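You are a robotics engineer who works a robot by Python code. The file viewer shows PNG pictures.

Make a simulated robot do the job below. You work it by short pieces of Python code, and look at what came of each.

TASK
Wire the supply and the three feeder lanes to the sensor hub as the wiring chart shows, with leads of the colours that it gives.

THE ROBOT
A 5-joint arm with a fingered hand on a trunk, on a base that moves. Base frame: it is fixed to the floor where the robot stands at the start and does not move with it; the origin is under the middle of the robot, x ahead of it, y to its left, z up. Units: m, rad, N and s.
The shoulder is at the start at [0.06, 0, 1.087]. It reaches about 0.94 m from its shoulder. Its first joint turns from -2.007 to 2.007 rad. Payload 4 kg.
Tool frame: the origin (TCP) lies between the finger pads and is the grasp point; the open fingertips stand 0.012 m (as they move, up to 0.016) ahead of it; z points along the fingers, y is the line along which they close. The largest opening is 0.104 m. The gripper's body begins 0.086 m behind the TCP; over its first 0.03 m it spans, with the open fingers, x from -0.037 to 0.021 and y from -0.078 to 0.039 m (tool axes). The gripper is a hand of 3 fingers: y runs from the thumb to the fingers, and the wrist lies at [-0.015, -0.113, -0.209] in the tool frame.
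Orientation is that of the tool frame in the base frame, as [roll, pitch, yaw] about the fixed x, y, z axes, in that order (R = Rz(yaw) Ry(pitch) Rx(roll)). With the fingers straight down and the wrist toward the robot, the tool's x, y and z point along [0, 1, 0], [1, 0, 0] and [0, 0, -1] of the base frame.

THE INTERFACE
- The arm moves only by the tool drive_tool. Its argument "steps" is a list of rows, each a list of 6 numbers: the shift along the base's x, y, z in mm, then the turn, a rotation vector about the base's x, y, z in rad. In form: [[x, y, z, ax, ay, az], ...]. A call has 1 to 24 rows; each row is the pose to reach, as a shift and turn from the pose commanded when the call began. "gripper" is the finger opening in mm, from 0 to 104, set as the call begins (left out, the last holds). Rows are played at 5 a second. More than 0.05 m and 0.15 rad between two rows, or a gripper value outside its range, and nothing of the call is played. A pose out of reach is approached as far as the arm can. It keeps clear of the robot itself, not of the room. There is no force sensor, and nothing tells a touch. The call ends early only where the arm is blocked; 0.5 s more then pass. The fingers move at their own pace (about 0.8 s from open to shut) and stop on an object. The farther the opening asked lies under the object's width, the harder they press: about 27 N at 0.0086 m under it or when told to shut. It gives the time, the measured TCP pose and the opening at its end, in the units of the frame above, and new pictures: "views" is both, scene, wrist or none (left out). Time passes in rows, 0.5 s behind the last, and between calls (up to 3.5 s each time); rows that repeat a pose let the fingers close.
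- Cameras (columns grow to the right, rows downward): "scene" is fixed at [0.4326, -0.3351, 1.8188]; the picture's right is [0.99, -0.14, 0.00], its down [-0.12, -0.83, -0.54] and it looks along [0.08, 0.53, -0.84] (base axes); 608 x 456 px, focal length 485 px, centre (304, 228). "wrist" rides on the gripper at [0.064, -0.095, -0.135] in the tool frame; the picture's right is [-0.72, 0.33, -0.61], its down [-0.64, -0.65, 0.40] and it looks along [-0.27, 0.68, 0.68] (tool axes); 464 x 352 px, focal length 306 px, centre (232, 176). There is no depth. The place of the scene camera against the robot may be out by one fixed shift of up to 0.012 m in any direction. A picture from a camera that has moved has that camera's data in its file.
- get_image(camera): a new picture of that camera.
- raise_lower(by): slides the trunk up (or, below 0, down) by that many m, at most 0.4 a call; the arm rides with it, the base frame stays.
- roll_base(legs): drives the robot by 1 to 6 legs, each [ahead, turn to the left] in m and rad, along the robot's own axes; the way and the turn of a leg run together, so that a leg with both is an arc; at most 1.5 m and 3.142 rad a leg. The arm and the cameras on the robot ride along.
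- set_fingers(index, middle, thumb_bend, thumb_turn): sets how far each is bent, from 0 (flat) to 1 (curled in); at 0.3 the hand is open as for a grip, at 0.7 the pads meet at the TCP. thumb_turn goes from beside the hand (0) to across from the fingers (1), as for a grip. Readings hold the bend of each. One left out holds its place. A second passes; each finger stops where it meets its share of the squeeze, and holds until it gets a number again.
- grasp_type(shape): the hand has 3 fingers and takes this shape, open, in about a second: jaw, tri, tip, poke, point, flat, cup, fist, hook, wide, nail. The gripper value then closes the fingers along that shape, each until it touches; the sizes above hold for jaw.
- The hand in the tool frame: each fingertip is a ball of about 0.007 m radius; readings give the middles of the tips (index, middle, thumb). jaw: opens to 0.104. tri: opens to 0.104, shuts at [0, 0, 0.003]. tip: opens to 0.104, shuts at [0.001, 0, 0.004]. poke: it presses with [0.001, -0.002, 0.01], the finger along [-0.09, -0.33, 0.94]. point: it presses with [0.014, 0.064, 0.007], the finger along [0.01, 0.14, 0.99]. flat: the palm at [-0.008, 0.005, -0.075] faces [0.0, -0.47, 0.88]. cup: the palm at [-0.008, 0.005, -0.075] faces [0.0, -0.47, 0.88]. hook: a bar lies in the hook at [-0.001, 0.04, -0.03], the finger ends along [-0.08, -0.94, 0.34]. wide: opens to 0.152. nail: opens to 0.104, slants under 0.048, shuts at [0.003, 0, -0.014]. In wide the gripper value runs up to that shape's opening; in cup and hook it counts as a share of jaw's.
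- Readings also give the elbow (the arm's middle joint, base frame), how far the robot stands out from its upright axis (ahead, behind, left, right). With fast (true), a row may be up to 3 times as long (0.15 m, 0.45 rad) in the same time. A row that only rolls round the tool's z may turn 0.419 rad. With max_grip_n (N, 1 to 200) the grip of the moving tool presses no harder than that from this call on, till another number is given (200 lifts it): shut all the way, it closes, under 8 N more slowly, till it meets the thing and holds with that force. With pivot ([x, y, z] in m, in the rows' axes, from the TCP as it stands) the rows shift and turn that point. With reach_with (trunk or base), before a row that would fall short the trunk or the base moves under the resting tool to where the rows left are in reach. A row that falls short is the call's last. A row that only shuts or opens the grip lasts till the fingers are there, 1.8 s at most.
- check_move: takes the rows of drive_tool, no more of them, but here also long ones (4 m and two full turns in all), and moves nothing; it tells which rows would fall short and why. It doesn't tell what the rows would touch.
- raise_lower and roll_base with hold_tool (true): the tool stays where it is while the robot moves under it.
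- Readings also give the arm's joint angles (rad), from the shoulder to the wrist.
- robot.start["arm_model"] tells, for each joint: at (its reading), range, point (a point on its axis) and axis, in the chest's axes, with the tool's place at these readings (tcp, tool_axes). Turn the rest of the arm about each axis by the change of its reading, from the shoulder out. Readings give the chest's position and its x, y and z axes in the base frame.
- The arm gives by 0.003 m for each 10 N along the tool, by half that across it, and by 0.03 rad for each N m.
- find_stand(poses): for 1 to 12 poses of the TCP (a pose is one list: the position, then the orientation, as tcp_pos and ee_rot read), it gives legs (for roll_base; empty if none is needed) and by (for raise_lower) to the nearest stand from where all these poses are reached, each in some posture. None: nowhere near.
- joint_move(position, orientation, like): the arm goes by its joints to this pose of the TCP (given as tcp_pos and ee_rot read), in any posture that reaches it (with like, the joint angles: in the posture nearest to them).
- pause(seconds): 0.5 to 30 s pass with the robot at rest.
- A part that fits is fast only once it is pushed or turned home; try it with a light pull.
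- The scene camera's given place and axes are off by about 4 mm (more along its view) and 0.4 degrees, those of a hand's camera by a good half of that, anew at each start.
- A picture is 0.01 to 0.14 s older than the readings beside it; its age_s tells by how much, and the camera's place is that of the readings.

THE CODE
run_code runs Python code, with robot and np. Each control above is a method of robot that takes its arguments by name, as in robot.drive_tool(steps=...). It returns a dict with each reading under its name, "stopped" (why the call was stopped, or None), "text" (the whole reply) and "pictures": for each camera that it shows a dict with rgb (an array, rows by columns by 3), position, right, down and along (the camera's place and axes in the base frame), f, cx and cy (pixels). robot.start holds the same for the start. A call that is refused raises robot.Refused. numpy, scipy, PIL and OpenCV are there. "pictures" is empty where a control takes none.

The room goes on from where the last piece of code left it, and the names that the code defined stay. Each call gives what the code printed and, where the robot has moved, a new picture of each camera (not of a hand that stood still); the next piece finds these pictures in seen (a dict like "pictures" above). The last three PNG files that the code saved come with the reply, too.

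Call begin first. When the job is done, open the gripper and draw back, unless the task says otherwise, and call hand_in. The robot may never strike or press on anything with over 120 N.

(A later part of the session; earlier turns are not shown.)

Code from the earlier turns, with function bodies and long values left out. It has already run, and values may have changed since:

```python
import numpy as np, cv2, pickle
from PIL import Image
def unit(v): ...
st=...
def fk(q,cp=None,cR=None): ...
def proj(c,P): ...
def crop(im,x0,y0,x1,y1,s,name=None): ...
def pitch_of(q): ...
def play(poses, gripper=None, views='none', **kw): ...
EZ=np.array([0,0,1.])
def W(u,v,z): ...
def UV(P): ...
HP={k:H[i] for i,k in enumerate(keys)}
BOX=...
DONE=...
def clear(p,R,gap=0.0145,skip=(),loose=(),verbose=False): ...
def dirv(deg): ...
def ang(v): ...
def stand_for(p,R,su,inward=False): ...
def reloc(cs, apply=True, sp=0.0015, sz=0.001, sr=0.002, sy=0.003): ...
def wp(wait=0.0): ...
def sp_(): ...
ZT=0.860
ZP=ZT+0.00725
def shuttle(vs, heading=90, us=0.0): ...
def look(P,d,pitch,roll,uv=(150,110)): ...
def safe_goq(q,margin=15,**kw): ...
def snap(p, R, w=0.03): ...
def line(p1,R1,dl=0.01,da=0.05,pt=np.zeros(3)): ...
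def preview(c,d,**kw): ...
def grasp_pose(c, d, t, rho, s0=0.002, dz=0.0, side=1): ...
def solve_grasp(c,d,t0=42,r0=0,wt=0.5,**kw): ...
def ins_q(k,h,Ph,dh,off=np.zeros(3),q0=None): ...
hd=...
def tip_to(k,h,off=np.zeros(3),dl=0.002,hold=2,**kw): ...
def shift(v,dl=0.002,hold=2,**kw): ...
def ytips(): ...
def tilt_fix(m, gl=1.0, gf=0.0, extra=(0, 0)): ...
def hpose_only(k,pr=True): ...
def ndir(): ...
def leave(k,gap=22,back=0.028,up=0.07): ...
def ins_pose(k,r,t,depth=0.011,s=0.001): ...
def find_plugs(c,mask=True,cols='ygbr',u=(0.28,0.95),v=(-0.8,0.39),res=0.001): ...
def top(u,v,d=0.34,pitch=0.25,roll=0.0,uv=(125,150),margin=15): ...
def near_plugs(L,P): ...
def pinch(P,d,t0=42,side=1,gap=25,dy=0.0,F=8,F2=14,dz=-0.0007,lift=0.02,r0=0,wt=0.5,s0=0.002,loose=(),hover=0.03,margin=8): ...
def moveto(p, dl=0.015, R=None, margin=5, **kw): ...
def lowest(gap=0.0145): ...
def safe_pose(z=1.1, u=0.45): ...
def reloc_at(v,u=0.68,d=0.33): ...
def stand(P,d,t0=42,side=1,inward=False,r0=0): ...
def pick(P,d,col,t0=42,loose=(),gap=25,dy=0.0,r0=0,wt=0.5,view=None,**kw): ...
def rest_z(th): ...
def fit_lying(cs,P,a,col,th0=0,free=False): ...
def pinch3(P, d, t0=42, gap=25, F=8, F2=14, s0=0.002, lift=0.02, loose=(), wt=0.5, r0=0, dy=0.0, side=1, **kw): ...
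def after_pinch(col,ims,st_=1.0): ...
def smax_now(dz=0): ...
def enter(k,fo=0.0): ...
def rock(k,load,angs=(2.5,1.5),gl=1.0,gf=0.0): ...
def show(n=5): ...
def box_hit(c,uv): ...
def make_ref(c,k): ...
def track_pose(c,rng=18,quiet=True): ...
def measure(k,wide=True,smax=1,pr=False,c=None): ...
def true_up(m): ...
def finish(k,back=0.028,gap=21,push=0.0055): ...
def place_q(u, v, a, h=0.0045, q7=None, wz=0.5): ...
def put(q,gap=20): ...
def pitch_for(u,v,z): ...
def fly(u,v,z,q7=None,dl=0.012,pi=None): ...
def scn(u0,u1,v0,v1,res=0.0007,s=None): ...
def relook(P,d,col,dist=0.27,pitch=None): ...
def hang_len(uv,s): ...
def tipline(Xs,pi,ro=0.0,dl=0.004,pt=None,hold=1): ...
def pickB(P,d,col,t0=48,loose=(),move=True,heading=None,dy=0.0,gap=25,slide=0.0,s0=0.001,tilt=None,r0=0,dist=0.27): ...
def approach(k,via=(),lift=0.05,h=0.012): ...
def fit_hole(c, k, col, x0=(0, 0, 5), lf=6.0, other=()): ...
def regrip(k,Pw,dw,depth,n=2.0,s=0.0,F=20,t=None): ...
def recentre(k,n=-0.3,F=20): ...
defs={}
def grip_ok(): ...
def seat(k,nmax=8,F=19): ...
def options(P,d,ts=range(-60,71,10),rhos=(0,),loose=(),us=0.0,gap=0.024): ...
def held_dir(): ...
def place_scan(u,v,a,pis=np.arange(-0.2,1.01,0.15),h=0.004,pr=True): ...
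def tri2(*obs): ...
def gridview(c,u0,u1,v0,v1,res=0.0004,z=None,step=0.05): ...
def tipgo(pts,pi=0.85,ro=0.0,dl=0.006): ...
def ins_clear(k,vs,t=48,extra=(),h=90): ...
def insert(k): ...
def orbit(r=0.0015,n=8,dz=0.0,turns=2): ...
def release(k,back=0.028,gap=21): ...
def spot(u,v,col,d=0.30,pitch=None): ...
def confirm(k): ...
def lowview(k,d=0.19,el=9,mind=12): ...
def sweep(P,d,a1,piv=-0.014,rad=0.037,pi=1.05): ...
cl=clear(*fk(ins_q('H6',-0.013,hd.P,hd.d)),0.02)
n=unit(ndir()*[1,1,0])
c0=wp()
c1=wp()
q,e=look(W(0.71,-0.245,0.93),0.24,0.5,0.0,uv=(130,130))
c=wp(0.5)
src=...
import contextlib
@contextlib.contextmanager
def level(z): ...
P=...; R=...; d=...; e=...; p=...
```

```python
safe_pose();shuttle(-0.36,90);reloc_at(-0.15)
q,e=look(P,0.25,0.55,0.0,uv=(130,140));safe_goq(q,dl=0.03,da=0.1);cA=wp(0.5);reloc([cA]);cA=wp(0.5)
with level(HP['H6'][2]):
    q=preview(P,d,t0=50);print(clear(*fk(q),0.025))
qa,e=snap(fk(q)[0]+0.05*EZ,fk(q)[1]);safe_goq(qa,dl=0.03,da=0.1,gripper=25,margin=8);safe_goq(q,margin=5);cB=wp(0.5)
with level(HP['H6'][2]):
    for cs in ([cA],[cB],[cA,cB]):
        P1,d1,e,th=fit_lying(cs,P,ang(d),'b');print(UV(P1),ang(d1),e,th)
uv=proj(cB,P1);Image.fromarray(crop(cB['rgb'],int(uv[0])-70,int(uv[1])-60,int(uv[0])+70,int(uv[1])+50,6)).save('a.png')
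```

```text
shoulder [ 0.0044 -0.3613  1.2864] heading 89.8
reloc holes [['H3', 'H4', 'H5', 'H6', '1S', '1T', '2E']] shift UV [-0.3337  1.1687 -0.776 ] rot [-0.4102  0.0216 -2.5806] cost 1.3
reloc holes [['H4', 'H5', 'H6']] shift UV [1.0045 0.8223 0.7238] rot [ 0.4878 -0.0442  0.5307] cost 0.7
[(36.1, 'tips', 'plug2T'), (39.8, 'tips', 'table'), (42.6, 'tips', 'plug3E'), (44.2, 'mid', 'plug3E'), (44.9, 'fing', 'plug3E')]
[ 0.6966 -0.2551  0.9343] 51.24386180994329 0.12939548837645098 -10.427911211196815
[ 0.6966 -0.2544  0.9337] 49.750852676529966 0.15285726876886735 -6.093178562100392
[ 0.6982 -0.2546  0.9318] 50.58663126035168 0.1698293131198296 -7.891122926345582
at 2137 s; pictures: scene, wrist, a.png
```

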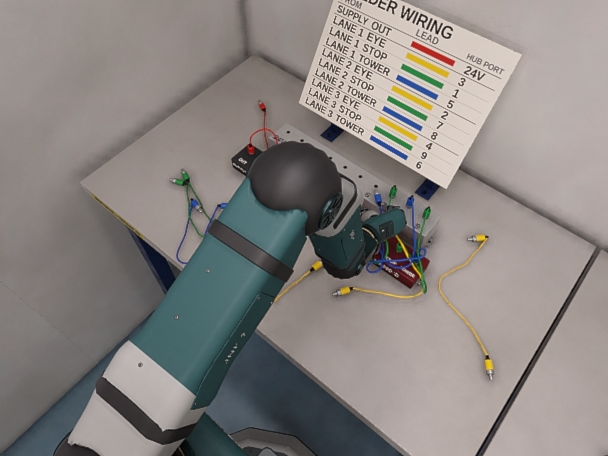

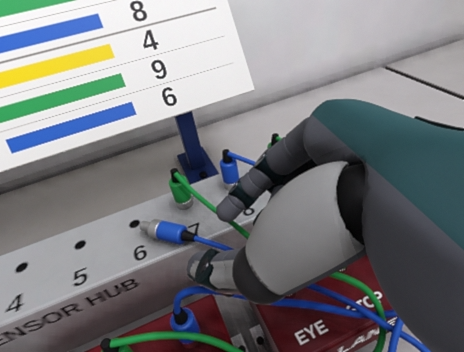

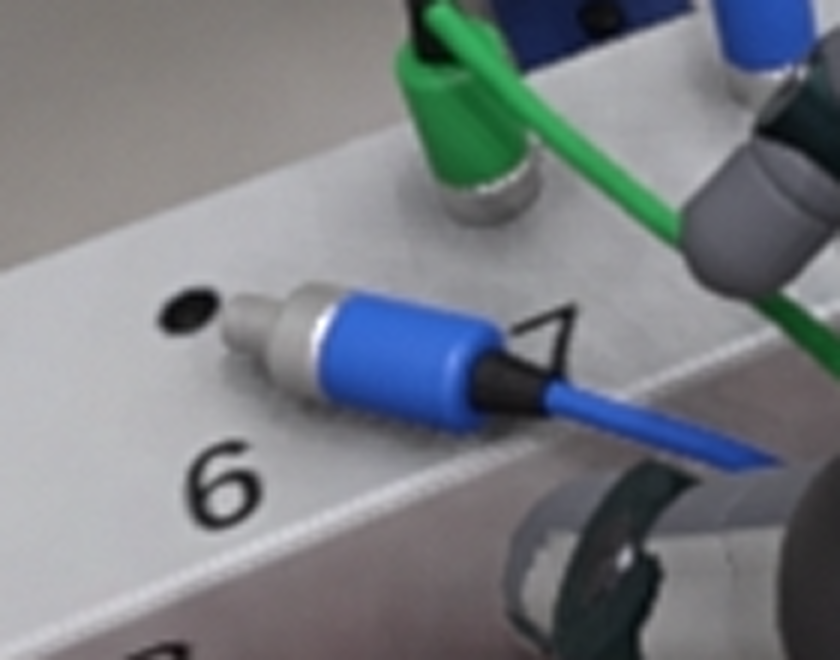

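```python
with level(HP['H6'][2]):
    d=dirv(50.6);P=W(0.6978,-0.2547,ZP)
    p,R,x=solve_grasp(P,d,t0=48,wt=0.5,dz=-0.0007,s0=0.002);print(x,clear(p,R,0.025))
qa,e=snap(p+0.055*EZ,R);safe_goq(qa,margin=5,dl=0.015)
play(line(p+0.02*EZ,R,dl=0.005));c0=wp()
play(line(p+0.003*EZ,R,dl=0.003));c1=wp(0.5);print(st.err)
Image.fromarray(np.hstack([crop(c['rgb'],130,160,290,300,4) for c in (c0,c1)])).save('a.png')
```

```text
[48.3411 -0.085 ] [(-0.7, 'tips', 'table'), (-0.3, 'fing', 'plugH7'), (-0.3, 'tips', 'HUB'), (2.3, 'tips', 'plugH7'), (7.9, 'fing', 'table')]
[ 1.9305 -0.1124  0.4653 -4.5308 -4.1358  1.6101]
at 2142 s; pictures: scene, wrist, a.png
```

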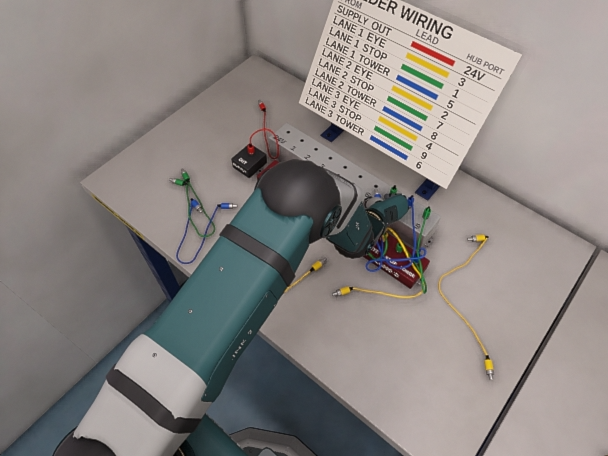

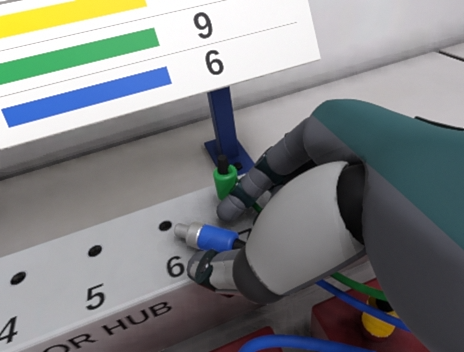

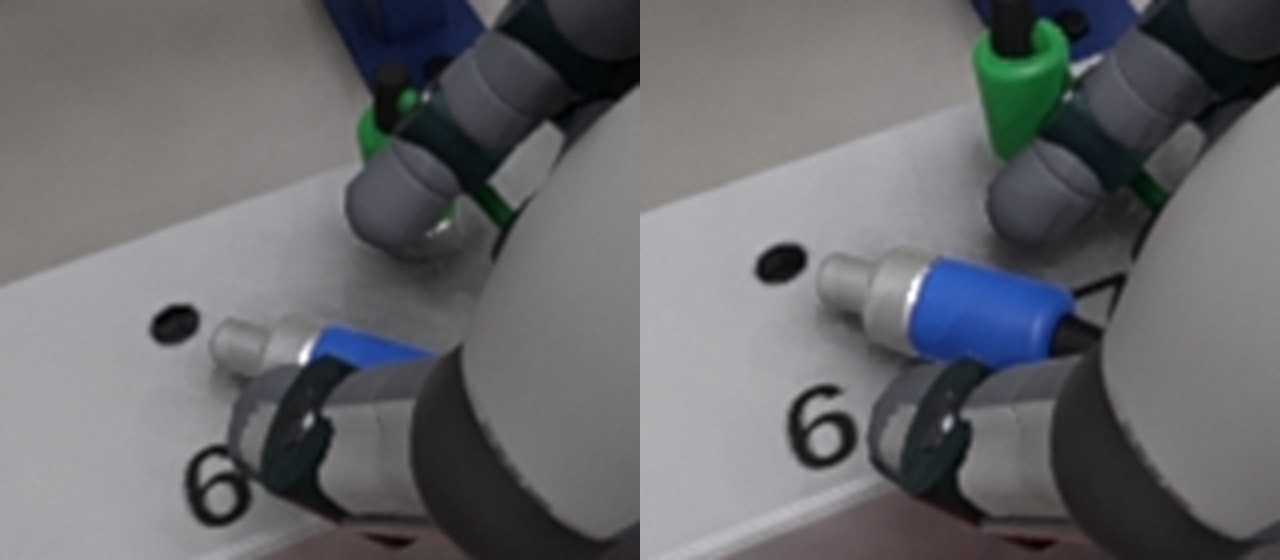

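```python
p2=p-0.0005*EZ
play(line(p2,R,dl=0.002)+[(p2,R)]*2);e0=st.err[2];g0=wp()
play([(p2,R)]*8,gripper=0,max_grip_n=8);g1=wp();print('closed gap %.1f held up %.1f %.1f'%(st.gap*1e3,e0,st.err[2]))
P1=line(p+0.025*EZ,R,dl=0.005);play(P1);play([P1[-1]]*3,gripper=0,max_grip_n=14);g2=wp();print('lifted gap %.1f'%(st.gap*1e3))
hd.t=x[0];hd.side=1;hd.g=(g0,g1,g2);after_pinch('b',[crop(c['rgb'],160,185,280,285,3) for c in hd.g],2.0)
src='''
def enter(k,fo=0.0):
    hd.k=k;hd.ims=[];hd.pm[0]=hd.x[0];hd.ps[0]=1.0
    tip_to(k,0.0035,dl=0.003);m=measure(k,pr=False)
    shift(-m['e']+0.0018*EZ+fo*m['f']);m=measure(k,False,pr=False);hd.ims.append(m['im'])
    for i in range(2):
        el=m['e']-fo*m['f']
        if np.hypot(*el[:2])<0.0006: break
        shift(-el*[0.8,0.8,0]+(0.0014-el[2])*EZ);m=measure(k,False,pr=False)
    b0=hd.bias[2];el=m['e']-fo*m['f'];shift(-el*[0.6,0.6,1]-0.0012*EZ,dl=0.001);m=measure(k,False,0.025,pr=False);hd.ims.append(m['im']);hd.b0=b0
    if true_up(m)>-0.0005:
        print('on the rim: searching');orbit(0.0012,turns=1);m=measure(k,True,0.025,pr=False);hd.ims.append(m['im'])
        if true_up(m)>-0.0005: shift(0.003*EZ);m=measure(k,True);print('lifted again');return m
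    shift(-0.0015*EZ,dl=0.001);m=measure(k,False,0.023,pr=False);hd.ims.append(m['im'])
    print('true up %.2f'%(true_up(m)*1e3),'load %.1f'%((hd.bias[2]-b0)*1e3),'gap',st.gap);return m
'''
open('lib47.py','w').write(src);exec(src)
```

```text
closed gap 3.2 held up 1.5 0.5
lifted gap 0.0
in hand [48.4 -1.4  1.4 -2.9 -7.3] sc 17 prior t 48.3 y -7.4
at 2148 s; pictures: scene, wrist, a.png
```

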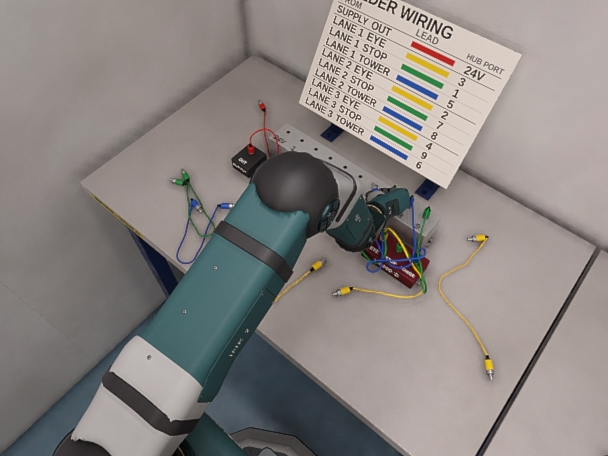

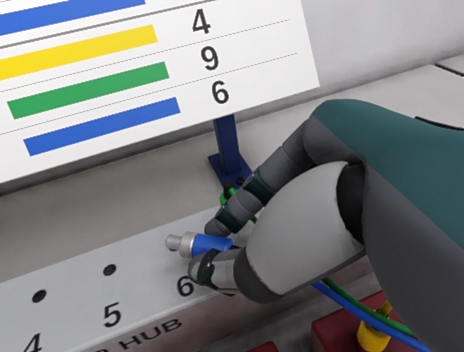

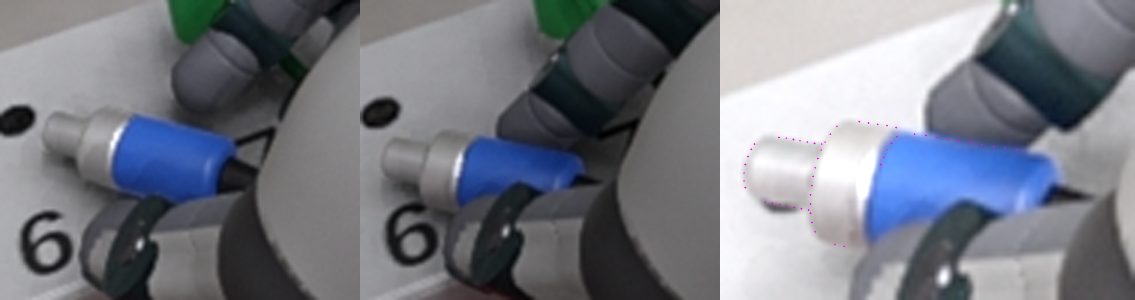

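```python
m=approach('H6',lift=0.035)
assert hd.sc>11 and m['c']['nh']>=2 and np.hypot(*m['e'][:2])<0.005 and hd.x[1]>-3.4
i0=hd.ims[0];m=enter('H6');hd.ims=[i0]+hd.ims;show(5)
```

```text
holes [('H3', [0.0, -0.6]), ('H4', [-0.1, -0.5]), ('H5', [-0.2, -0.4]), ('H6', [-0.4, -0.3])] dUV [ 0.3 -0.1  0. ] rot [-0.9 -1.1 -0.2]
x [47.7  0.4  2.1  0.1 -7.2] sc 13 nh 4| fwd -0.6 left 2.3 up 12.81 | lean 1.0 2.9 | held 0.0
x [46.7  0.6  1.9 -0.8 -7.3] sc 15 nh 4| fwd -1.9 left -0.4 up 3.69 | lean -1.3 -0.1 | held 0.4
x [46.7  0.6  2.  -0.6 -7.4] sc 16 nh 4| fwd 0.7 left -0.2 up 1.89 | lean -1.2 0.0 | held 0.4
x [47.   0.6  2.  -0.3 -7.3] sc 16 nh 4| fwd -0.4 left 0.4 up 0.88 | lean -0.8 0.2 | held -0.0
x [47.6  0.3  2.3  0.3 -7.2] sc 14 nh 30| fwd -0.0 left -0.4 up -0.07 | lean -0.0 0.4 | held 0.8
on the rim: searching
x [47.5  0.4  2.1  0.  -7.2] sc 15 nh 30| fwd -0.2 left -0.4 up -0.52 | lean -0.2 0.1 | held 0.5
x [47.4  0.2  2.1  1.1 -7.2] sc 15 nh 30| fwd 0.1 left -0.3 up -1.30 | lean 0.3 1.0 | held 1.2
true up -1.28 load 1.3 gap 0.0001
at 2165 s; pictures: scene, wrist, a.png
```

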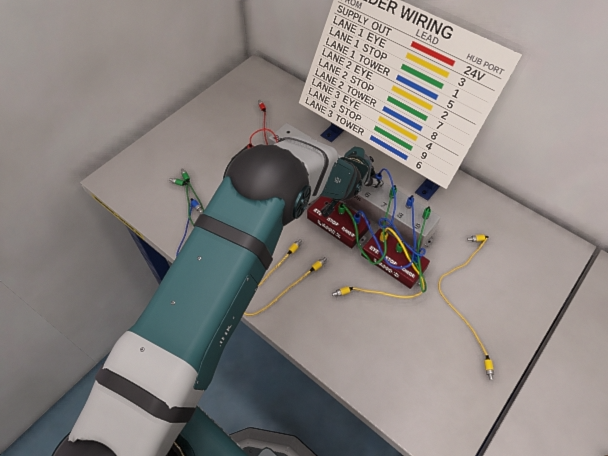

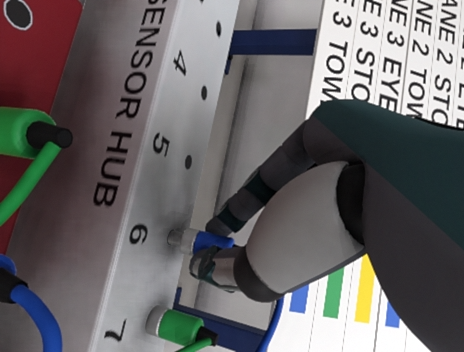

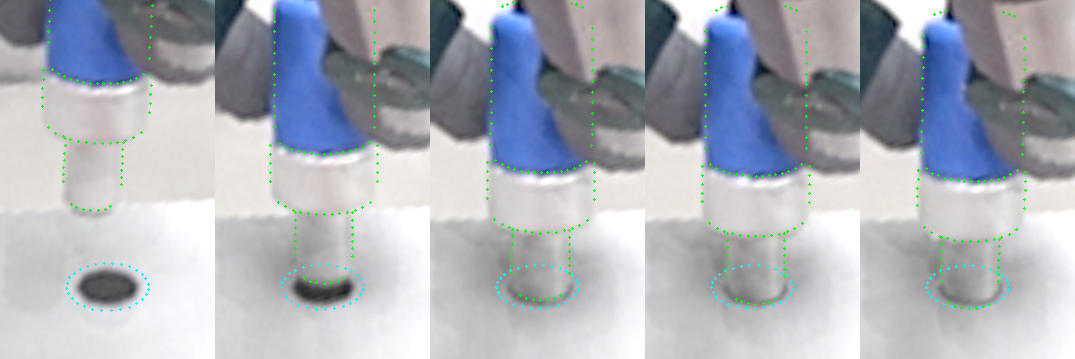

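```python
src='''
def complete(k):
    ok=seat(k);print('seat',ok);ims=hd.ims[-2:]
    if not ok and hd.sc>9 and true_up(hd.m)<-0.006 and grip_ok(): ok=seat(k,nmax=5);print('seat',ok)
    if ok:
        ok=finish(k);print('finish',ok)
        if not ok:
            ok=confirm(k);print('confirm',ok)
            if ok: release(k)
        hd.ims=ims+hd.ims[-3:]
    show(5);return ok
def insert(k):
    m=enter(k)
    if not(true_up(m)<-0.0011 and hd.sc>10): print('NOT ENTERED');show(4);return False
    return complete(k)
'''
open('lib48.py','w').write(src);exec(src)
ok=complete('H6')
```

```text
x [47.6  2.1  3.6 -0.1 -7.1] sc 12 nh 30| fwd -1.5 left -0.0 up -1.35 | lean -0.2 -1.3 | held 1.4
   true up -1.94 load 1.5 nh 30
x [47.7  1.9  4.  -0.7 -7.1] sc 14 nh 29| fwd -1.9 left -0.2 up -1.84 | lean -0.5 -0.6 | held 2.1
   true up -2.54 load 2.2 nh 29
x [47.7  1.8  3.6 -0.2 -7.2] sc 11 nh 28| fwd -1.1 left -0.0 up -2.65 | lean -0.2 0.6 | held 2.5
   true up -3.08 load 2.6 nh 28
x [47.7  1.6  3.8 -0.3 -7.2] sc 12 nh 29| fwd -1.0 left -0.1 up -2.70 | lean -0.3 -0.1 | held 2.7
   true up -3.07 load 2.8 nh 29
x [47.7  1.7  3.9 -0.8 -7.2] sc 11 nh 29| fwd -1.4 left -0.3 up -2.75 | lean -0.4 -0.7 | held 3.1
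   true up -3.27 load 3.2 nh 29
x [47.6  1.5  3.8 -1.2 -7.2] sc 13 nh 28| fwd -1.0 left -0.3 up -3.33 | lean -0.8 0.2 | held 3.1
   true up -3.62 load 3.2 nh 28
x [47.6  0.9  3.7  1.1 -7.2] sc 12 nh 28| fwd -0.1 left -0.2 up -3.85 | lean 0.6 1.8 | held 4.6
   true up -3.95 load 4.6 nh 28
x [47.8  0.3  3.7  1.3 -7.2] sc 10 nh 28| fwd 0.8 left -0.2 up -4.49 | lean 0.9 0.3 | held 4.4
   true up -4.31 load 4.5 nh 28
seat False
at 2203 s; pictures: scene, wrist, a.png
```

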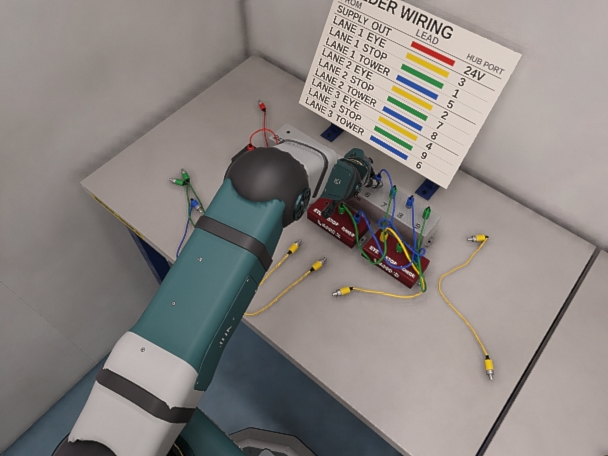

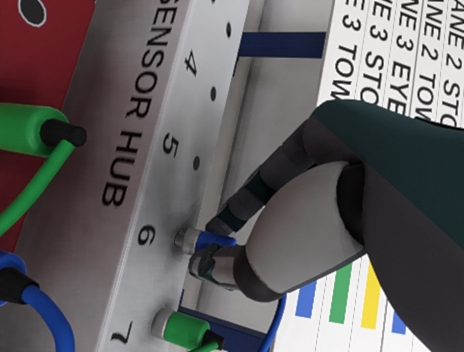

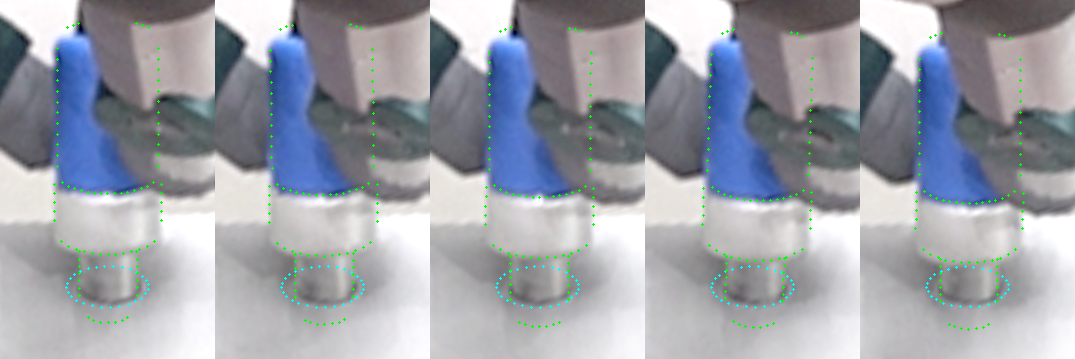

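```python
hd.ims=[];recentre('H6');show(3);print(hd.sc)
```

```text
in hole: top leans fwd 4.8 left 1.8 depth 5.7 off -0.1 sc 25
x [48.2  1.   0.7 -1.1 -0.6] sc 22 nh 30| fwd -1.5 left -0.3 up -5.20 | lean -5.0 -3.0 | held 0.7
x [48.5  0.9  0.7 -1.9 -0.6] sc 21 nh 30| fwd -1.9 left -0.3 up -5.00 | lean -0.4 -2.3 | held 0.9
21.24460933720971
at 2210 s; pictures: scene, wrist, a.png
```

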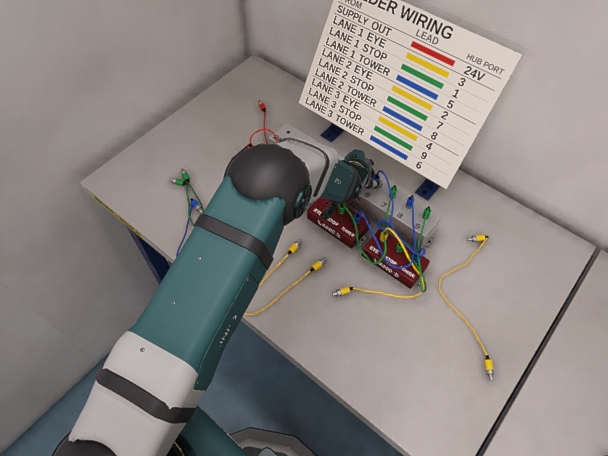

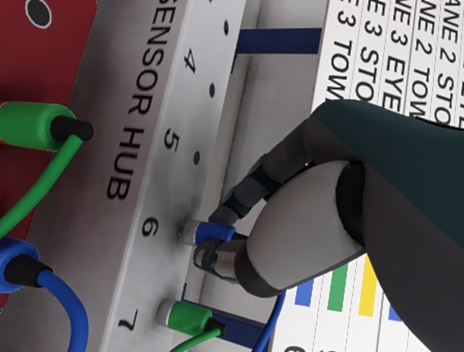

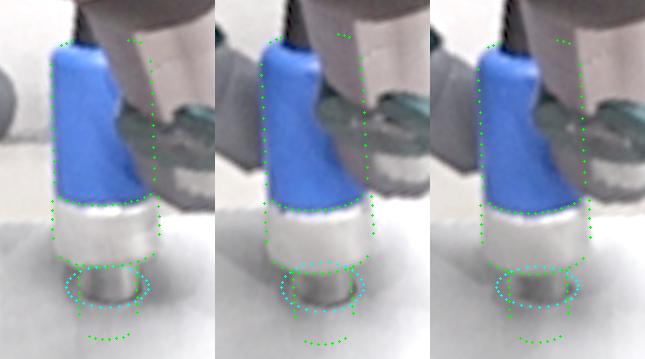

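```python
ok=complete('H6');print(DONE)
```

```text
x [48.3  1.5  1.5 -2.6 -0.6] sc 17 nh 30| fwd -2.5 left -0.5 up -6.08 | lean -0.8 -0.1 | held 3.8
   true up -6.98 load 3.1 nh 30
x [48.3  1.8  1.9 -2.5 -0.5] sc 16 nh 30| fwd -2.5 left -0.5 up -7.29 | lean -0.7 0.1 | held 4.1
   true up -8.21 load 3.4 nh 30
x [48.5  1.8  1.8 -2.  -0.4] sc 18 nh 30| fwd -2.6 left -0.3 up -9.32 | lean -0.3 0.4 | held 3.8
   true up -10.33 load 3.1 nh 30
seat True
x [48.3  1.8  2.2 -3.  -0.6] sc 15 nh 30| fwd -2.3 left -0.6 up -10.50 | lean -0.8 -0.6 | held 4.6
x [48.3  1.8  0.7 -2.8 -0.6] sc 15 nh 30| fwd -2.5 left -0.5 up -10.54 | lean -0.9 -0.5 | held -0.9
home -11.33, under pull -11.44 (pull 1.6 mm)
x [48.3  1.3  1.8 -2.2 -0.5] sc 17 nh 30| fwd -1.9 left -0.2 up -10.60 | lean -0.2 -0.0 | held 3.6
finish True
{'3T': 'b', 'S': 'r', '3S': 'g', 'H9': 'g', '3E': 'y', '2T': 'b', 'H8': 'b', '2S': 'g', 'H7': 'g', 'H6': 'b'}
at 2236 s; pictures: scene, wrist, a.png
```

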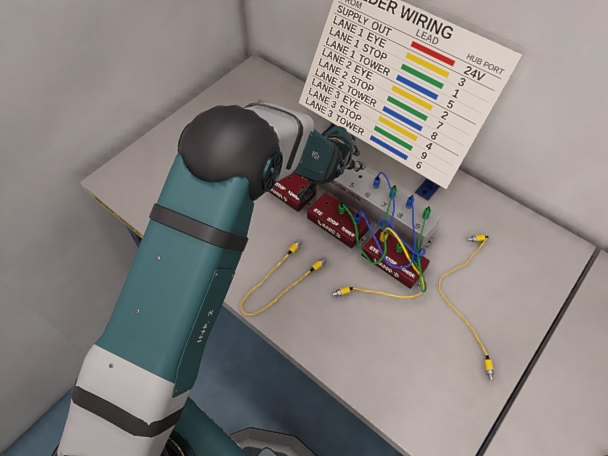

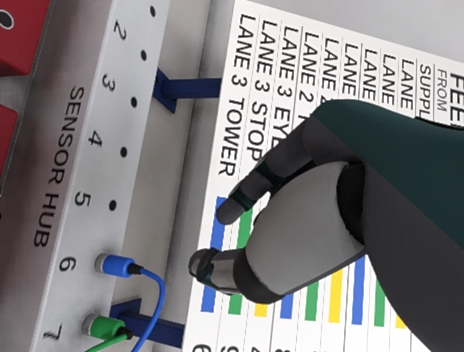

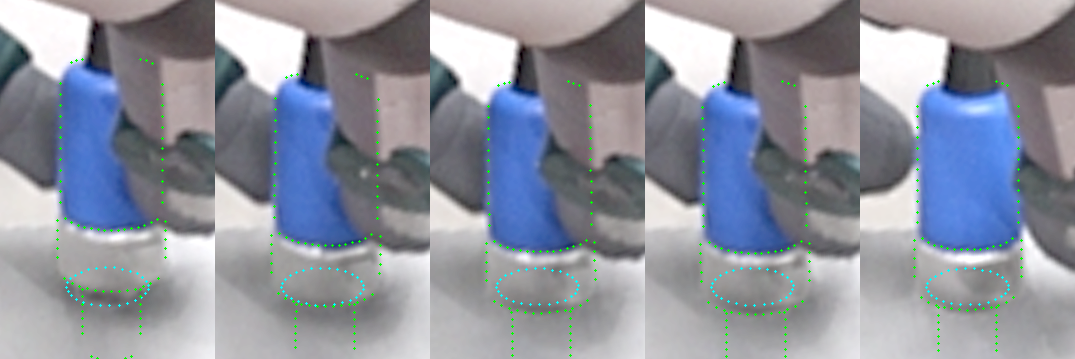

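```python
safe_pose();reloc_at(-0.05)
P,d=spot(0.489,0.04,'b',0.27);d=unit(d*[1,1,0]);P=P*[1,1,0]+ZP*EZ
ims=pinch(P,d,t0=0,side=-1,gap=25,wt=0.1,F2=18,s0=0.002)
hd.dt=st.CR.T@d;Image.fromarray(np.hstack(ims)).save('a.png')
assert st.gap>0.004
fly(0.47,0.04,0.97,dl=0.008,pi=0.5);s0=sp_();fly(0.45,0.04,1.07,dl=0.008,pi=0.5)
```

```text
reloc holes [['H0', 'H1', 'H2', 'H3', '1E', '1S', '1T', '2E']] shift UV [-0.3086 -0.2731  0.125 ] rot [ 0.4486  1.5378 -2.5834] cost 2.9
0 b U 0.4879 V 0.0394 ang -51.2 err 0.12
1 b U 0.4449 V 0.0989 ang -99.8 err 0.18
t,rho [ 0.7 -0. ] q [ 0.9   1.17  1.53 -0.2  -0.02] e 0.0000 [(-0.7, 'tips', 'table'), (11.3, 'fing', 'table'), (16.8, 'thumb', 'table')]
closed gap 9.6 held up -0.0 2.3 [ 0.0005  0.0109  0.0037 -0.0001 -0.0131  0.0031]
lifted gap 8.8 [ 0.001   0.0097  0.0031  0.     -0.0126  0.0022]
at 2260 s; pictures: scene, wrist, a.png
```

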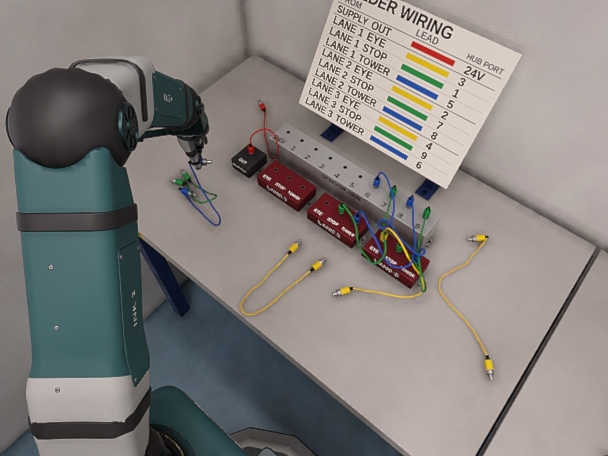

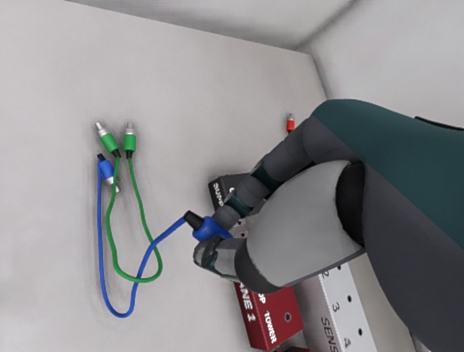

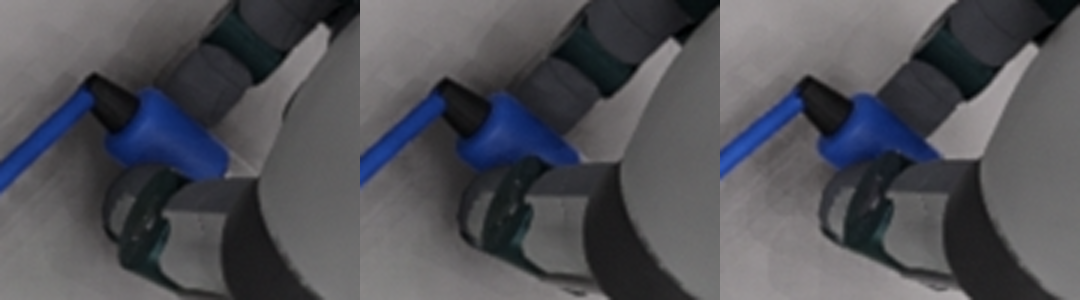

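```python
fly(0.45,0.06,1.16,dl=0.006,pi=0.55);c0=wp();s0=sp_()
fly(0.46,0.07,1.23,dl=0.005,pi=0.6);c1=wp();s1=sp_()
fly(0.47,0.07,1.29,dl=0.004,pi=0.7);s2=sp_()
Image.fromarray(np.hstack([crop(x['rgb'],130,90,270,260,3) for x in (s0,s1,s2)])).save('a.png')
```

```text
at 2272 s; pictures: scene, wrist, a.png
```

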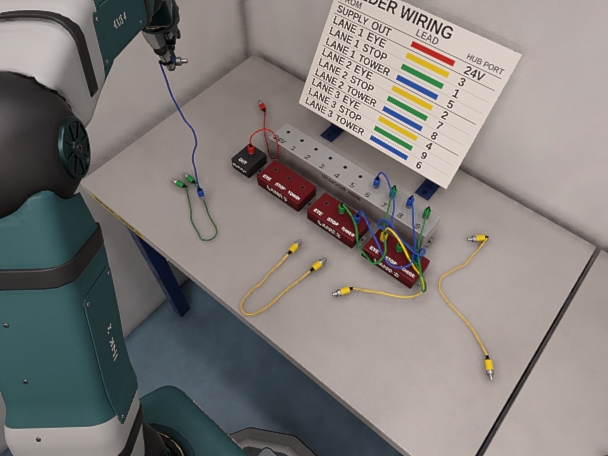

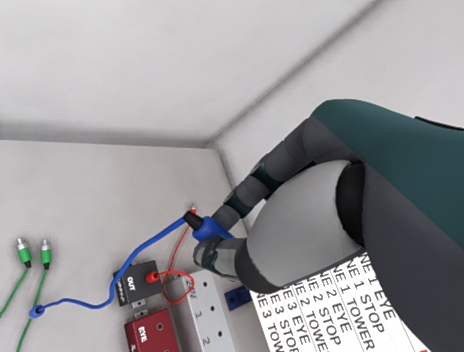

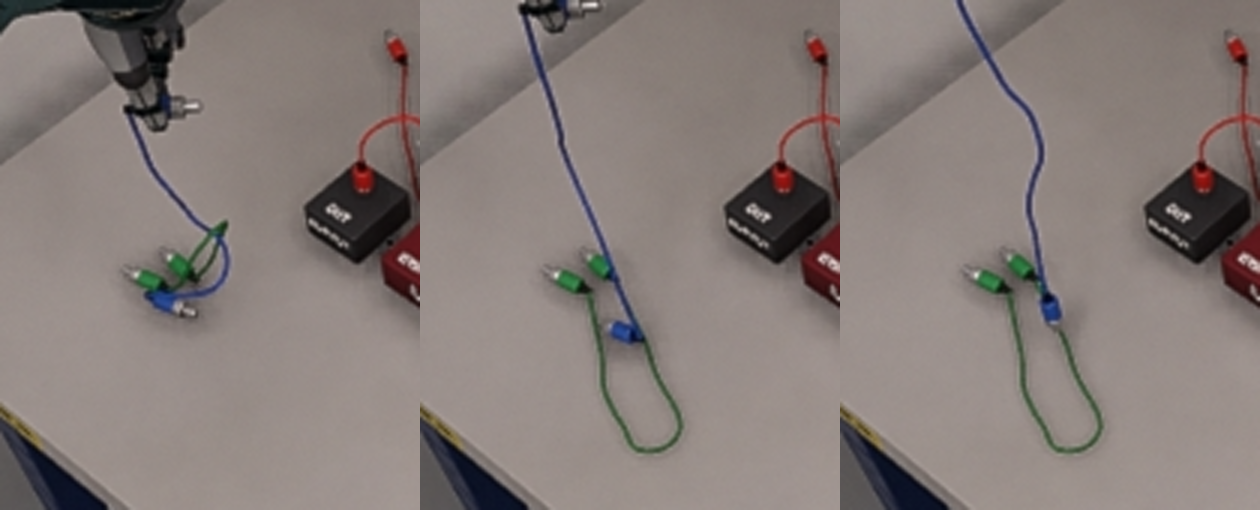

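```python
qP=place_scan(0.42,-0.335,14,pis=[-0.1],h=0.003);print(np.round(qP,2))
fly(0.545,0.005,1.29,dl=0.005,pi=0.65);s0=sp_()
fly(0.545,0.005,1.25,dl=0.005,pi=0.6);s1=sp_()
fly(0.495,-0.085,1.225,dl=0.008,pi=0.4,q7=-0.5);s2=sp_()
fly(0.455,-0.20,1.145,dl=0.010,pi=0.2,q7=-1.0);s3=sp_();c=wp();F=find_plugs(c,cols='b')
Image.fromarray(np.hstack([crop(x['rgb'],190,150,350,350,2) for x in (s0,s1,s2,s3)])).save('a.png')
```

```text
pi -0.10 q7 -1.80 ang 21 tilt 6 centre up 13.2 plug gap 11.2 [(3.0, 'tips', 'table'), (7.7, 'fing', 'table')]
[ 1.41  0.98  1.85  0.41 -1.8 ]
0 b U 0.5016 V -0.0370 ang 49.4 err 0.15
at 2289 s; pictures: scene, wrist, a.png
```

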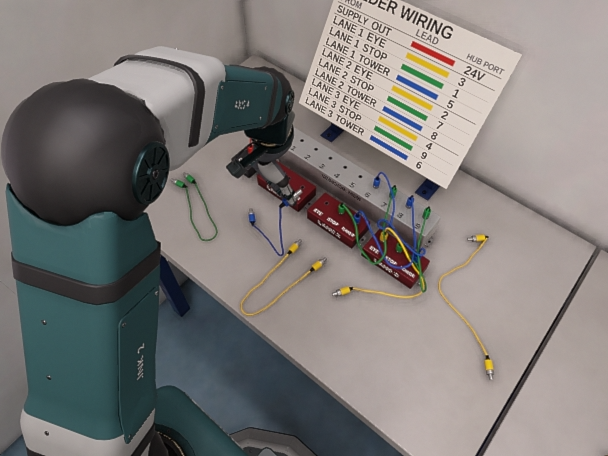

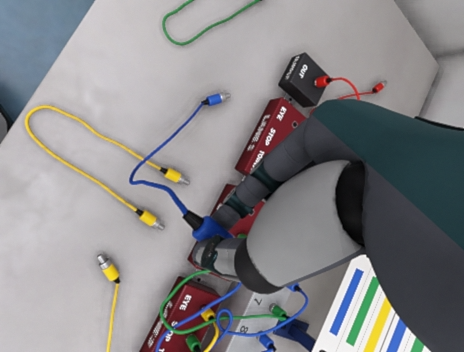

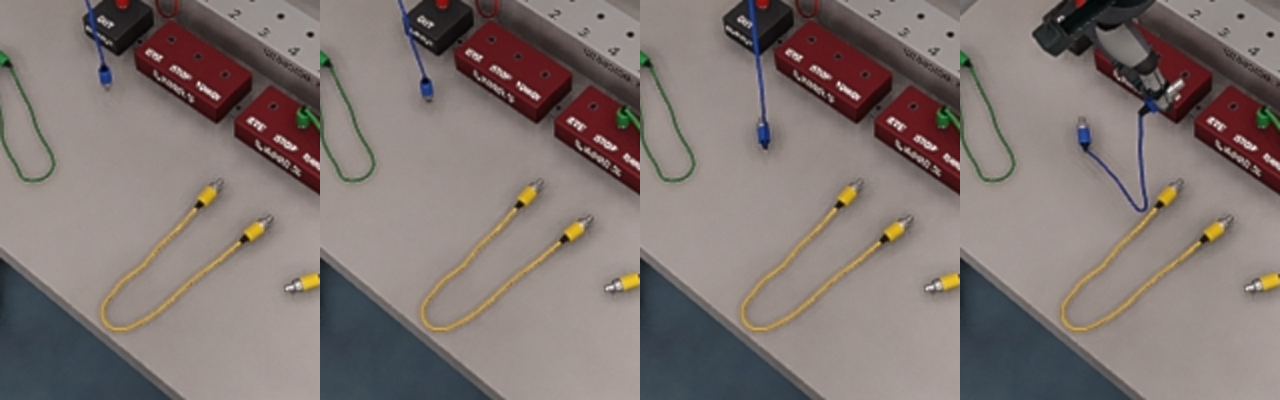

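```python
LO=[(W(0.505,-0.245,ZP),dirv(-15)),(W(0.494,-0.321,ZP),dirv(149))]
qP=place_scan(0.415,-0.335,12,pis=[-0.1],h=0.003);print(clear(*fk(qP),0.02,loose=LO))
fly(0.425,-0.30,1.01,dl=0.010,pi=0.0,q7=-1.4)
fly(0.417,-0.333,0.93,dl=0.008,pi=pitch_of(qP),q7=qP[4]);c0=wp()
put(qP);hd.dt=None
c=top(0.46,-0.18,0.42,0.2,uv=(140,125));F=find_plugs(c,cols='by');Image.fromarray(c0['rgb']).save('a.png')
```

```text
pi -0.10 q7 -1.75 ang 19 tilt 6 centre up 13.3 plug gap 11.3 [(3.0, 'tips', 'table'), (7.6, 'fing', 'table')]
[(3.0, 'tips', 'table'), (7.6, 'fing', 'table'), (18.1, 'mid', 'table'), (43.5, 'thumb', 'table'), (51.8, 'mid', 'loose1')]
0 b U 0.4226 V -0.3390 ang 38.4 err 0.24
1 b U 0.5018 V -0.0365 ang 49.1 err 0.14
2 y U 0.5464 V -0.6397 ang -142.4 err 0.13
3 y U 0.4931 V -0.3202 ang 148.7 err 0.10
4 y U 0.4996 V -0.2341 ang -10.1 err 0.12
5 y U 0.5017 V -0.1649 ang 2.0 err 0.12
at 2305 s; pictures: scene, wrist, a.png
```

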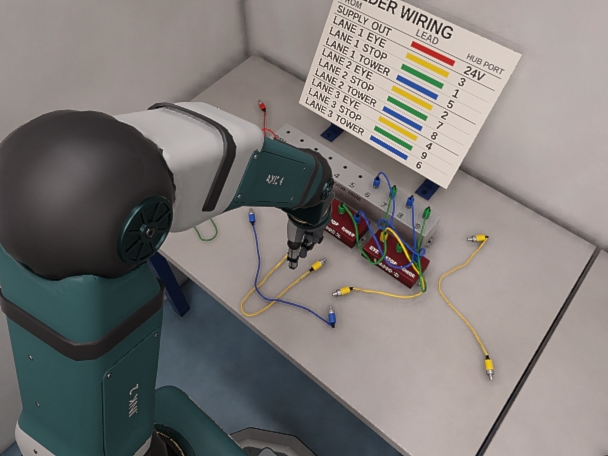

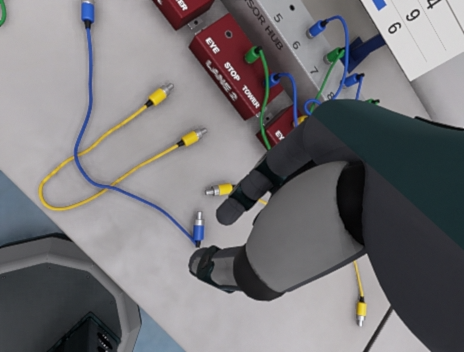

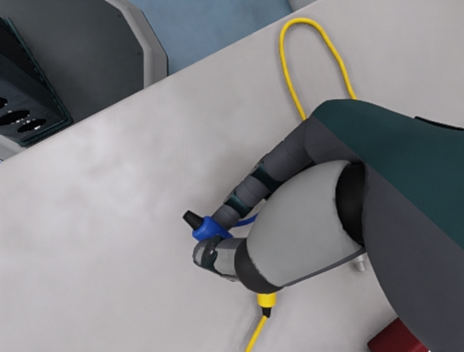

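```python
safe_pose();shuttle(-0.29,90);reloc_at(-0.1)
P,d=spot(0.4226,-0.339,'b',0.25);Image.fromarray(gridview(hd.ct,0.36,0.52,-0.41,-0.22,res=0.00025)).save('a.png')
```

```text
shoulder [ 0.0047 -0.2897  1.2859] heading 89.6
reloc holes [['H2', 'H3', 'H4', 'H5', '1E', '1S', '1T', '2E']] shift UV [-0.0529 -2.0374 -0.0627] rot [ 1.0279 -0.4415 -0.5637] cost 4.6
0 b U 0.4222 V -0.3389 ang 43.3 err 0.21
at 2312 s; pictures: scene, wrist, a.png
```

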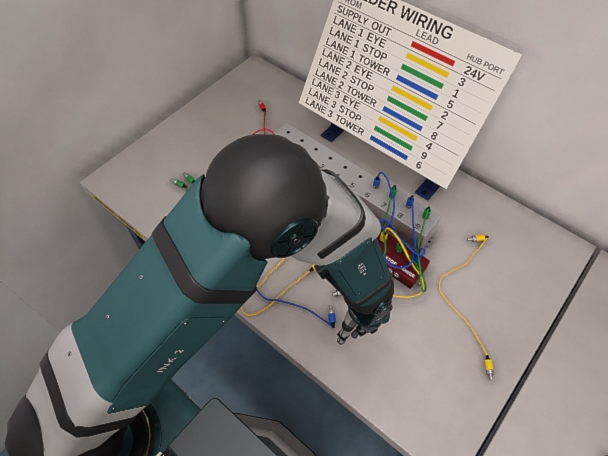

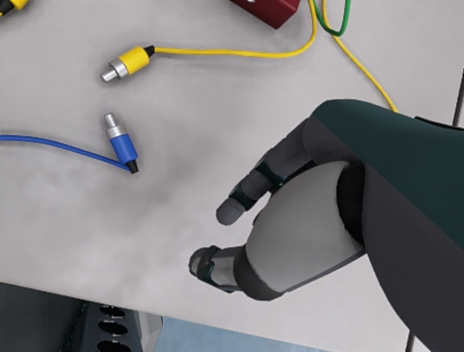

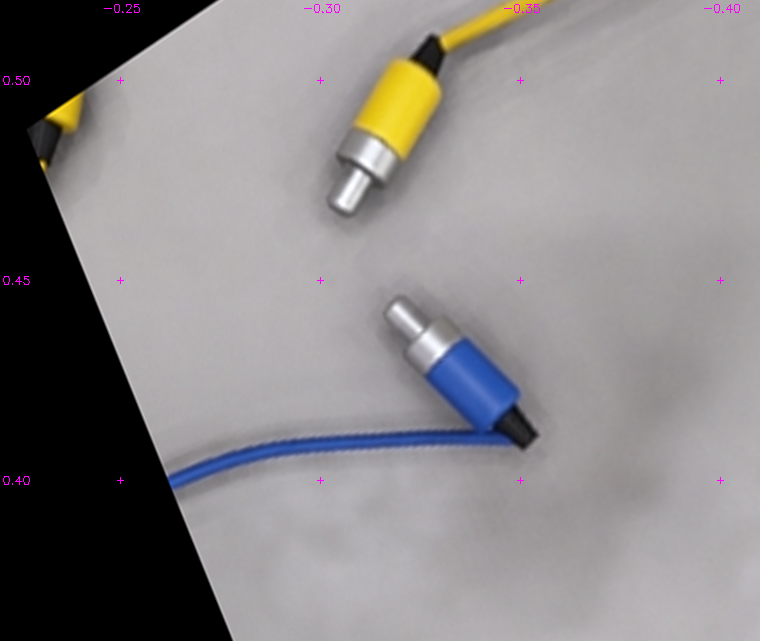

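```python
hd.rv=-0.1
pickB(P,d,'b',s0=0.006,slide=0.006,dy=0.003)
```

```text
r -2 stand -0.363
shoulder [ 0.0031 -0.3629  1.2862] heading 89.9
reloc holes [['H1', 'H2', 'H3', 'H4', 'H5', '1E', '1S', '1T', '2E']] shift UV [-0.2371 -0.7857 -1.1684] rot [-1.7744 -0.7387  1.2519] cost 3.1
relook U 0.4237 V -0.3393 ang 44.7 tilt -0.8 err 0.18
two views [-0.4 -0.4  1.5] ang 44.2 tilt 0.2 err 0.22
using top view
t,rho [46.   0.5] q [ 1.59  1.29  2.26 -1.4   1.04] e 0.0000 [(-0.7, 'tips', 'table'), (8.7, 'fing', 'table'), (10.9, 'thumb', 'table')]
closed gap 26.5 held up 0.9 3.4 [ 0.0002  0.0198  0.0039  0.0003 -0.0216  0.0035]
lifted gap 25.3 [ 0.0002  0.0198  0.0039  0.0003 -0.0216  0.0035]
in hand [46.3 -1.9  2.6 -3.1  0.4] sc 1 prior t 46.0 y 0.4
at 2342 s; pictures: scene, wrist, a.png
```

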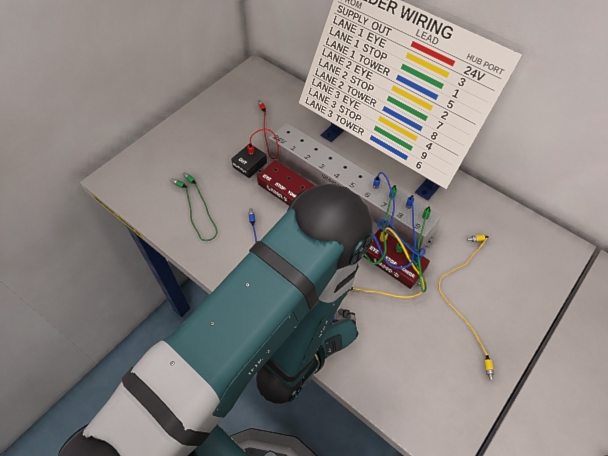

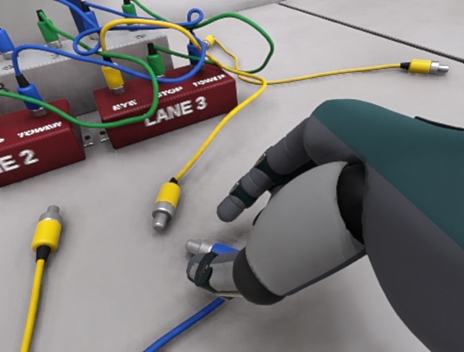

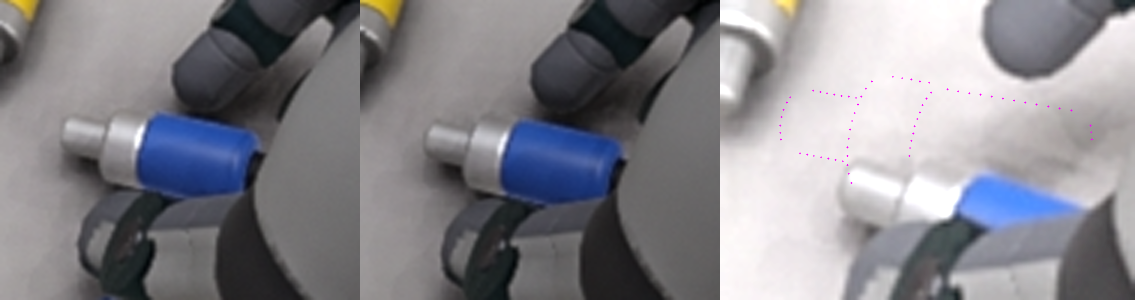

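```python
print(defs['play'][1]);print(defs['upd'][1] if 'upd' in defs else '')
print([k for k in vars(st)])
r=robot.pause(seconds=0.5);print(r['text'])
```

```text
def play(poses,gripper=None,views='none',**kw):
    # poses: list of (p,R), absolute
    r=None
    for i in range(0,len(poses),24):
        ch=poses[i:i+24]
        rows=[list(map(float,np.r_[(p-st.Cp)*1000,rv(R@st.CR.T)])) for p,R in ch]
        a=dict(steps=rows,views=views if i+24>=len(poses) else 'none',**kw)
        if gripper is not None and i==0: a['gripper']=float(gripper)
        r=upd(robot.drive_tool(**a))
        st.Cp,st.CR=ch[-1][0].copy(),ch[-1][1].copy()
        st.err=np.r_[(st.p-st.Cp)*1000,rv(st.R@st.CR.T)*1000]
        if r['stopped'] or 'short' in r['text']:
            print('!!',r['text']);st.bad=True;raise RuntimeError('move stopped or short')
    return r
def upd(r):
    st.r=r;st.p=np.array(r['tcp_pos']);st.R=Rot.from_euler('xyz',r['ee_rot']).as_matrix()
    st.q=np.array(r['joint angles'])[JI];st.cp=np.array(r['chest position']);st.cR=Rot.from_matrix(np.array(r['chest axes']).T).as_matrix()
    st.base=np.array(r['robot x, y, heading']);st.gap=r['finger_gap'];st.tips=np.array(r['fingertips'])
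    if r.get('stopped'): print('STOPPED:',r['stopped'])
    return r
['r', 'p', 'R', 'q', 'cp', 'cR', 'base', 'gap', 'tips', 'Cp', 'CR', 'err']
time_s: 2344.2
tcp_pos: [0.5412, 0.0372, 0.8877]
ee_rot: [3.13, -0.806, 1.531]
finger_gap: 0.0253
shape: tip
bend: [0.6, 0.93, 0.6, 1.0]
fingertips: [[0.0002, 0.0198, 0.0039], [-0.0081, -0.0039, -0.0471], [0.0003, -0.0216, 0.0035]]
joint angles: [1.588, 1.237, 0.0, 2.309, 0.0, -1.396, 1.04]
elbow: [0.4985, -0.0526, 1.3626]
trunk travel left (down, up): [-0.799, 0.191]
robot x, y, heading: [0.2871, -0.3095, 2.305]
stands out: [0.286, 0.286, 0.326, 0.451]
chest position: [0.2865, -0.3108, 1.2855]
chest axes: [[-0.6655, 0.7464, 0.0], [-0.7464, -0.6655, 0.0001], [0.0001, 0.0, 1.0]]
at 2344 s; pictures: scene, wrist
```

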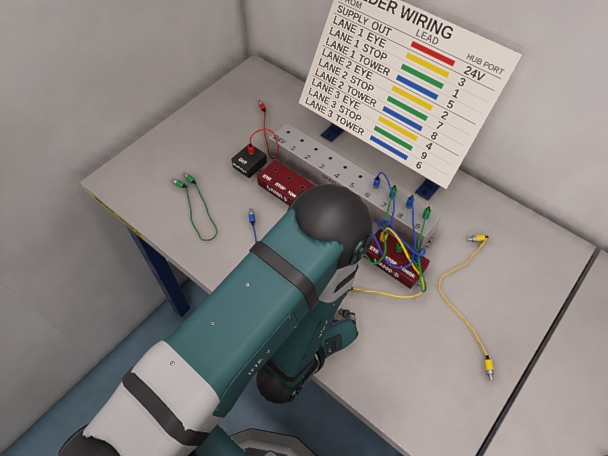

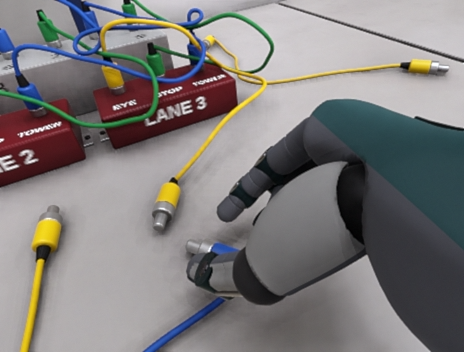

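```python
src=defs['pinch'][1].replace("play([(p,R)]*8,gripper=0,max_grip_n=F);g1=wp();","""play([(p,R)]*8,gripper=0,max_grip_n=F)
    for i in range(2):
        if st.gap<0.0145: break
        print('fingers stalled at %.1f'%(st.gap*1e3));p=p+0.0006*EZ;play([(p+0.001*EZ,R)]*4,gripper=gap);play([(p,R)]*8,gripper=0,max_grip_n=F+3*(i+1))
    g1=wp();""")
open('lib49.py','w').write(src);exec(src)
R=st.CR.copy();p=st.Cp-0.02*EZ+0.0006*EZ;o=0.005*d+0.003*R[:,1]*[1,1,0]
play([(st.Cp,R)]*3,gripper=30);play([(st.Cp,R)]*3,gripper=25)
play(line(p+o+0.003*EZ,R,dl=0.005));play(line(p+0.002*EZ,R,dl=0.003));play(line(p,R,dl=0.002)+[(p,R)]*2);e0=st.err[2];g0=wp()
play([(p,R)]*8,gripper=0,max_grip_n=10);g1=wp();print('closed gap %.1f held up %.1f %.1f'%(st.gap*1e3,e0,st.err[2]))
P1=line(p+0.02*EZ,R,dl=0.005);play(P1);play([P1[-1]]*3,gripper=0,max_grip_n=14);g2=wp();print('lifted gap %.1f'%(st.gap*1e3))
hd.g=(g0,g1,g2);after_pinch('b',[crop(c['rgb'],160,185,280,285,3) for c in hd.g],1.5)
```

```text
closed gap 8.7 held up 1.3 1.1
lifted gap 8.5
in hand [46.6 -1.8  6.5  4.3  0.2] sc 16 prior t 46.0 y 0.1
at 2355 s; pictures: scene, wrist, a.png
```

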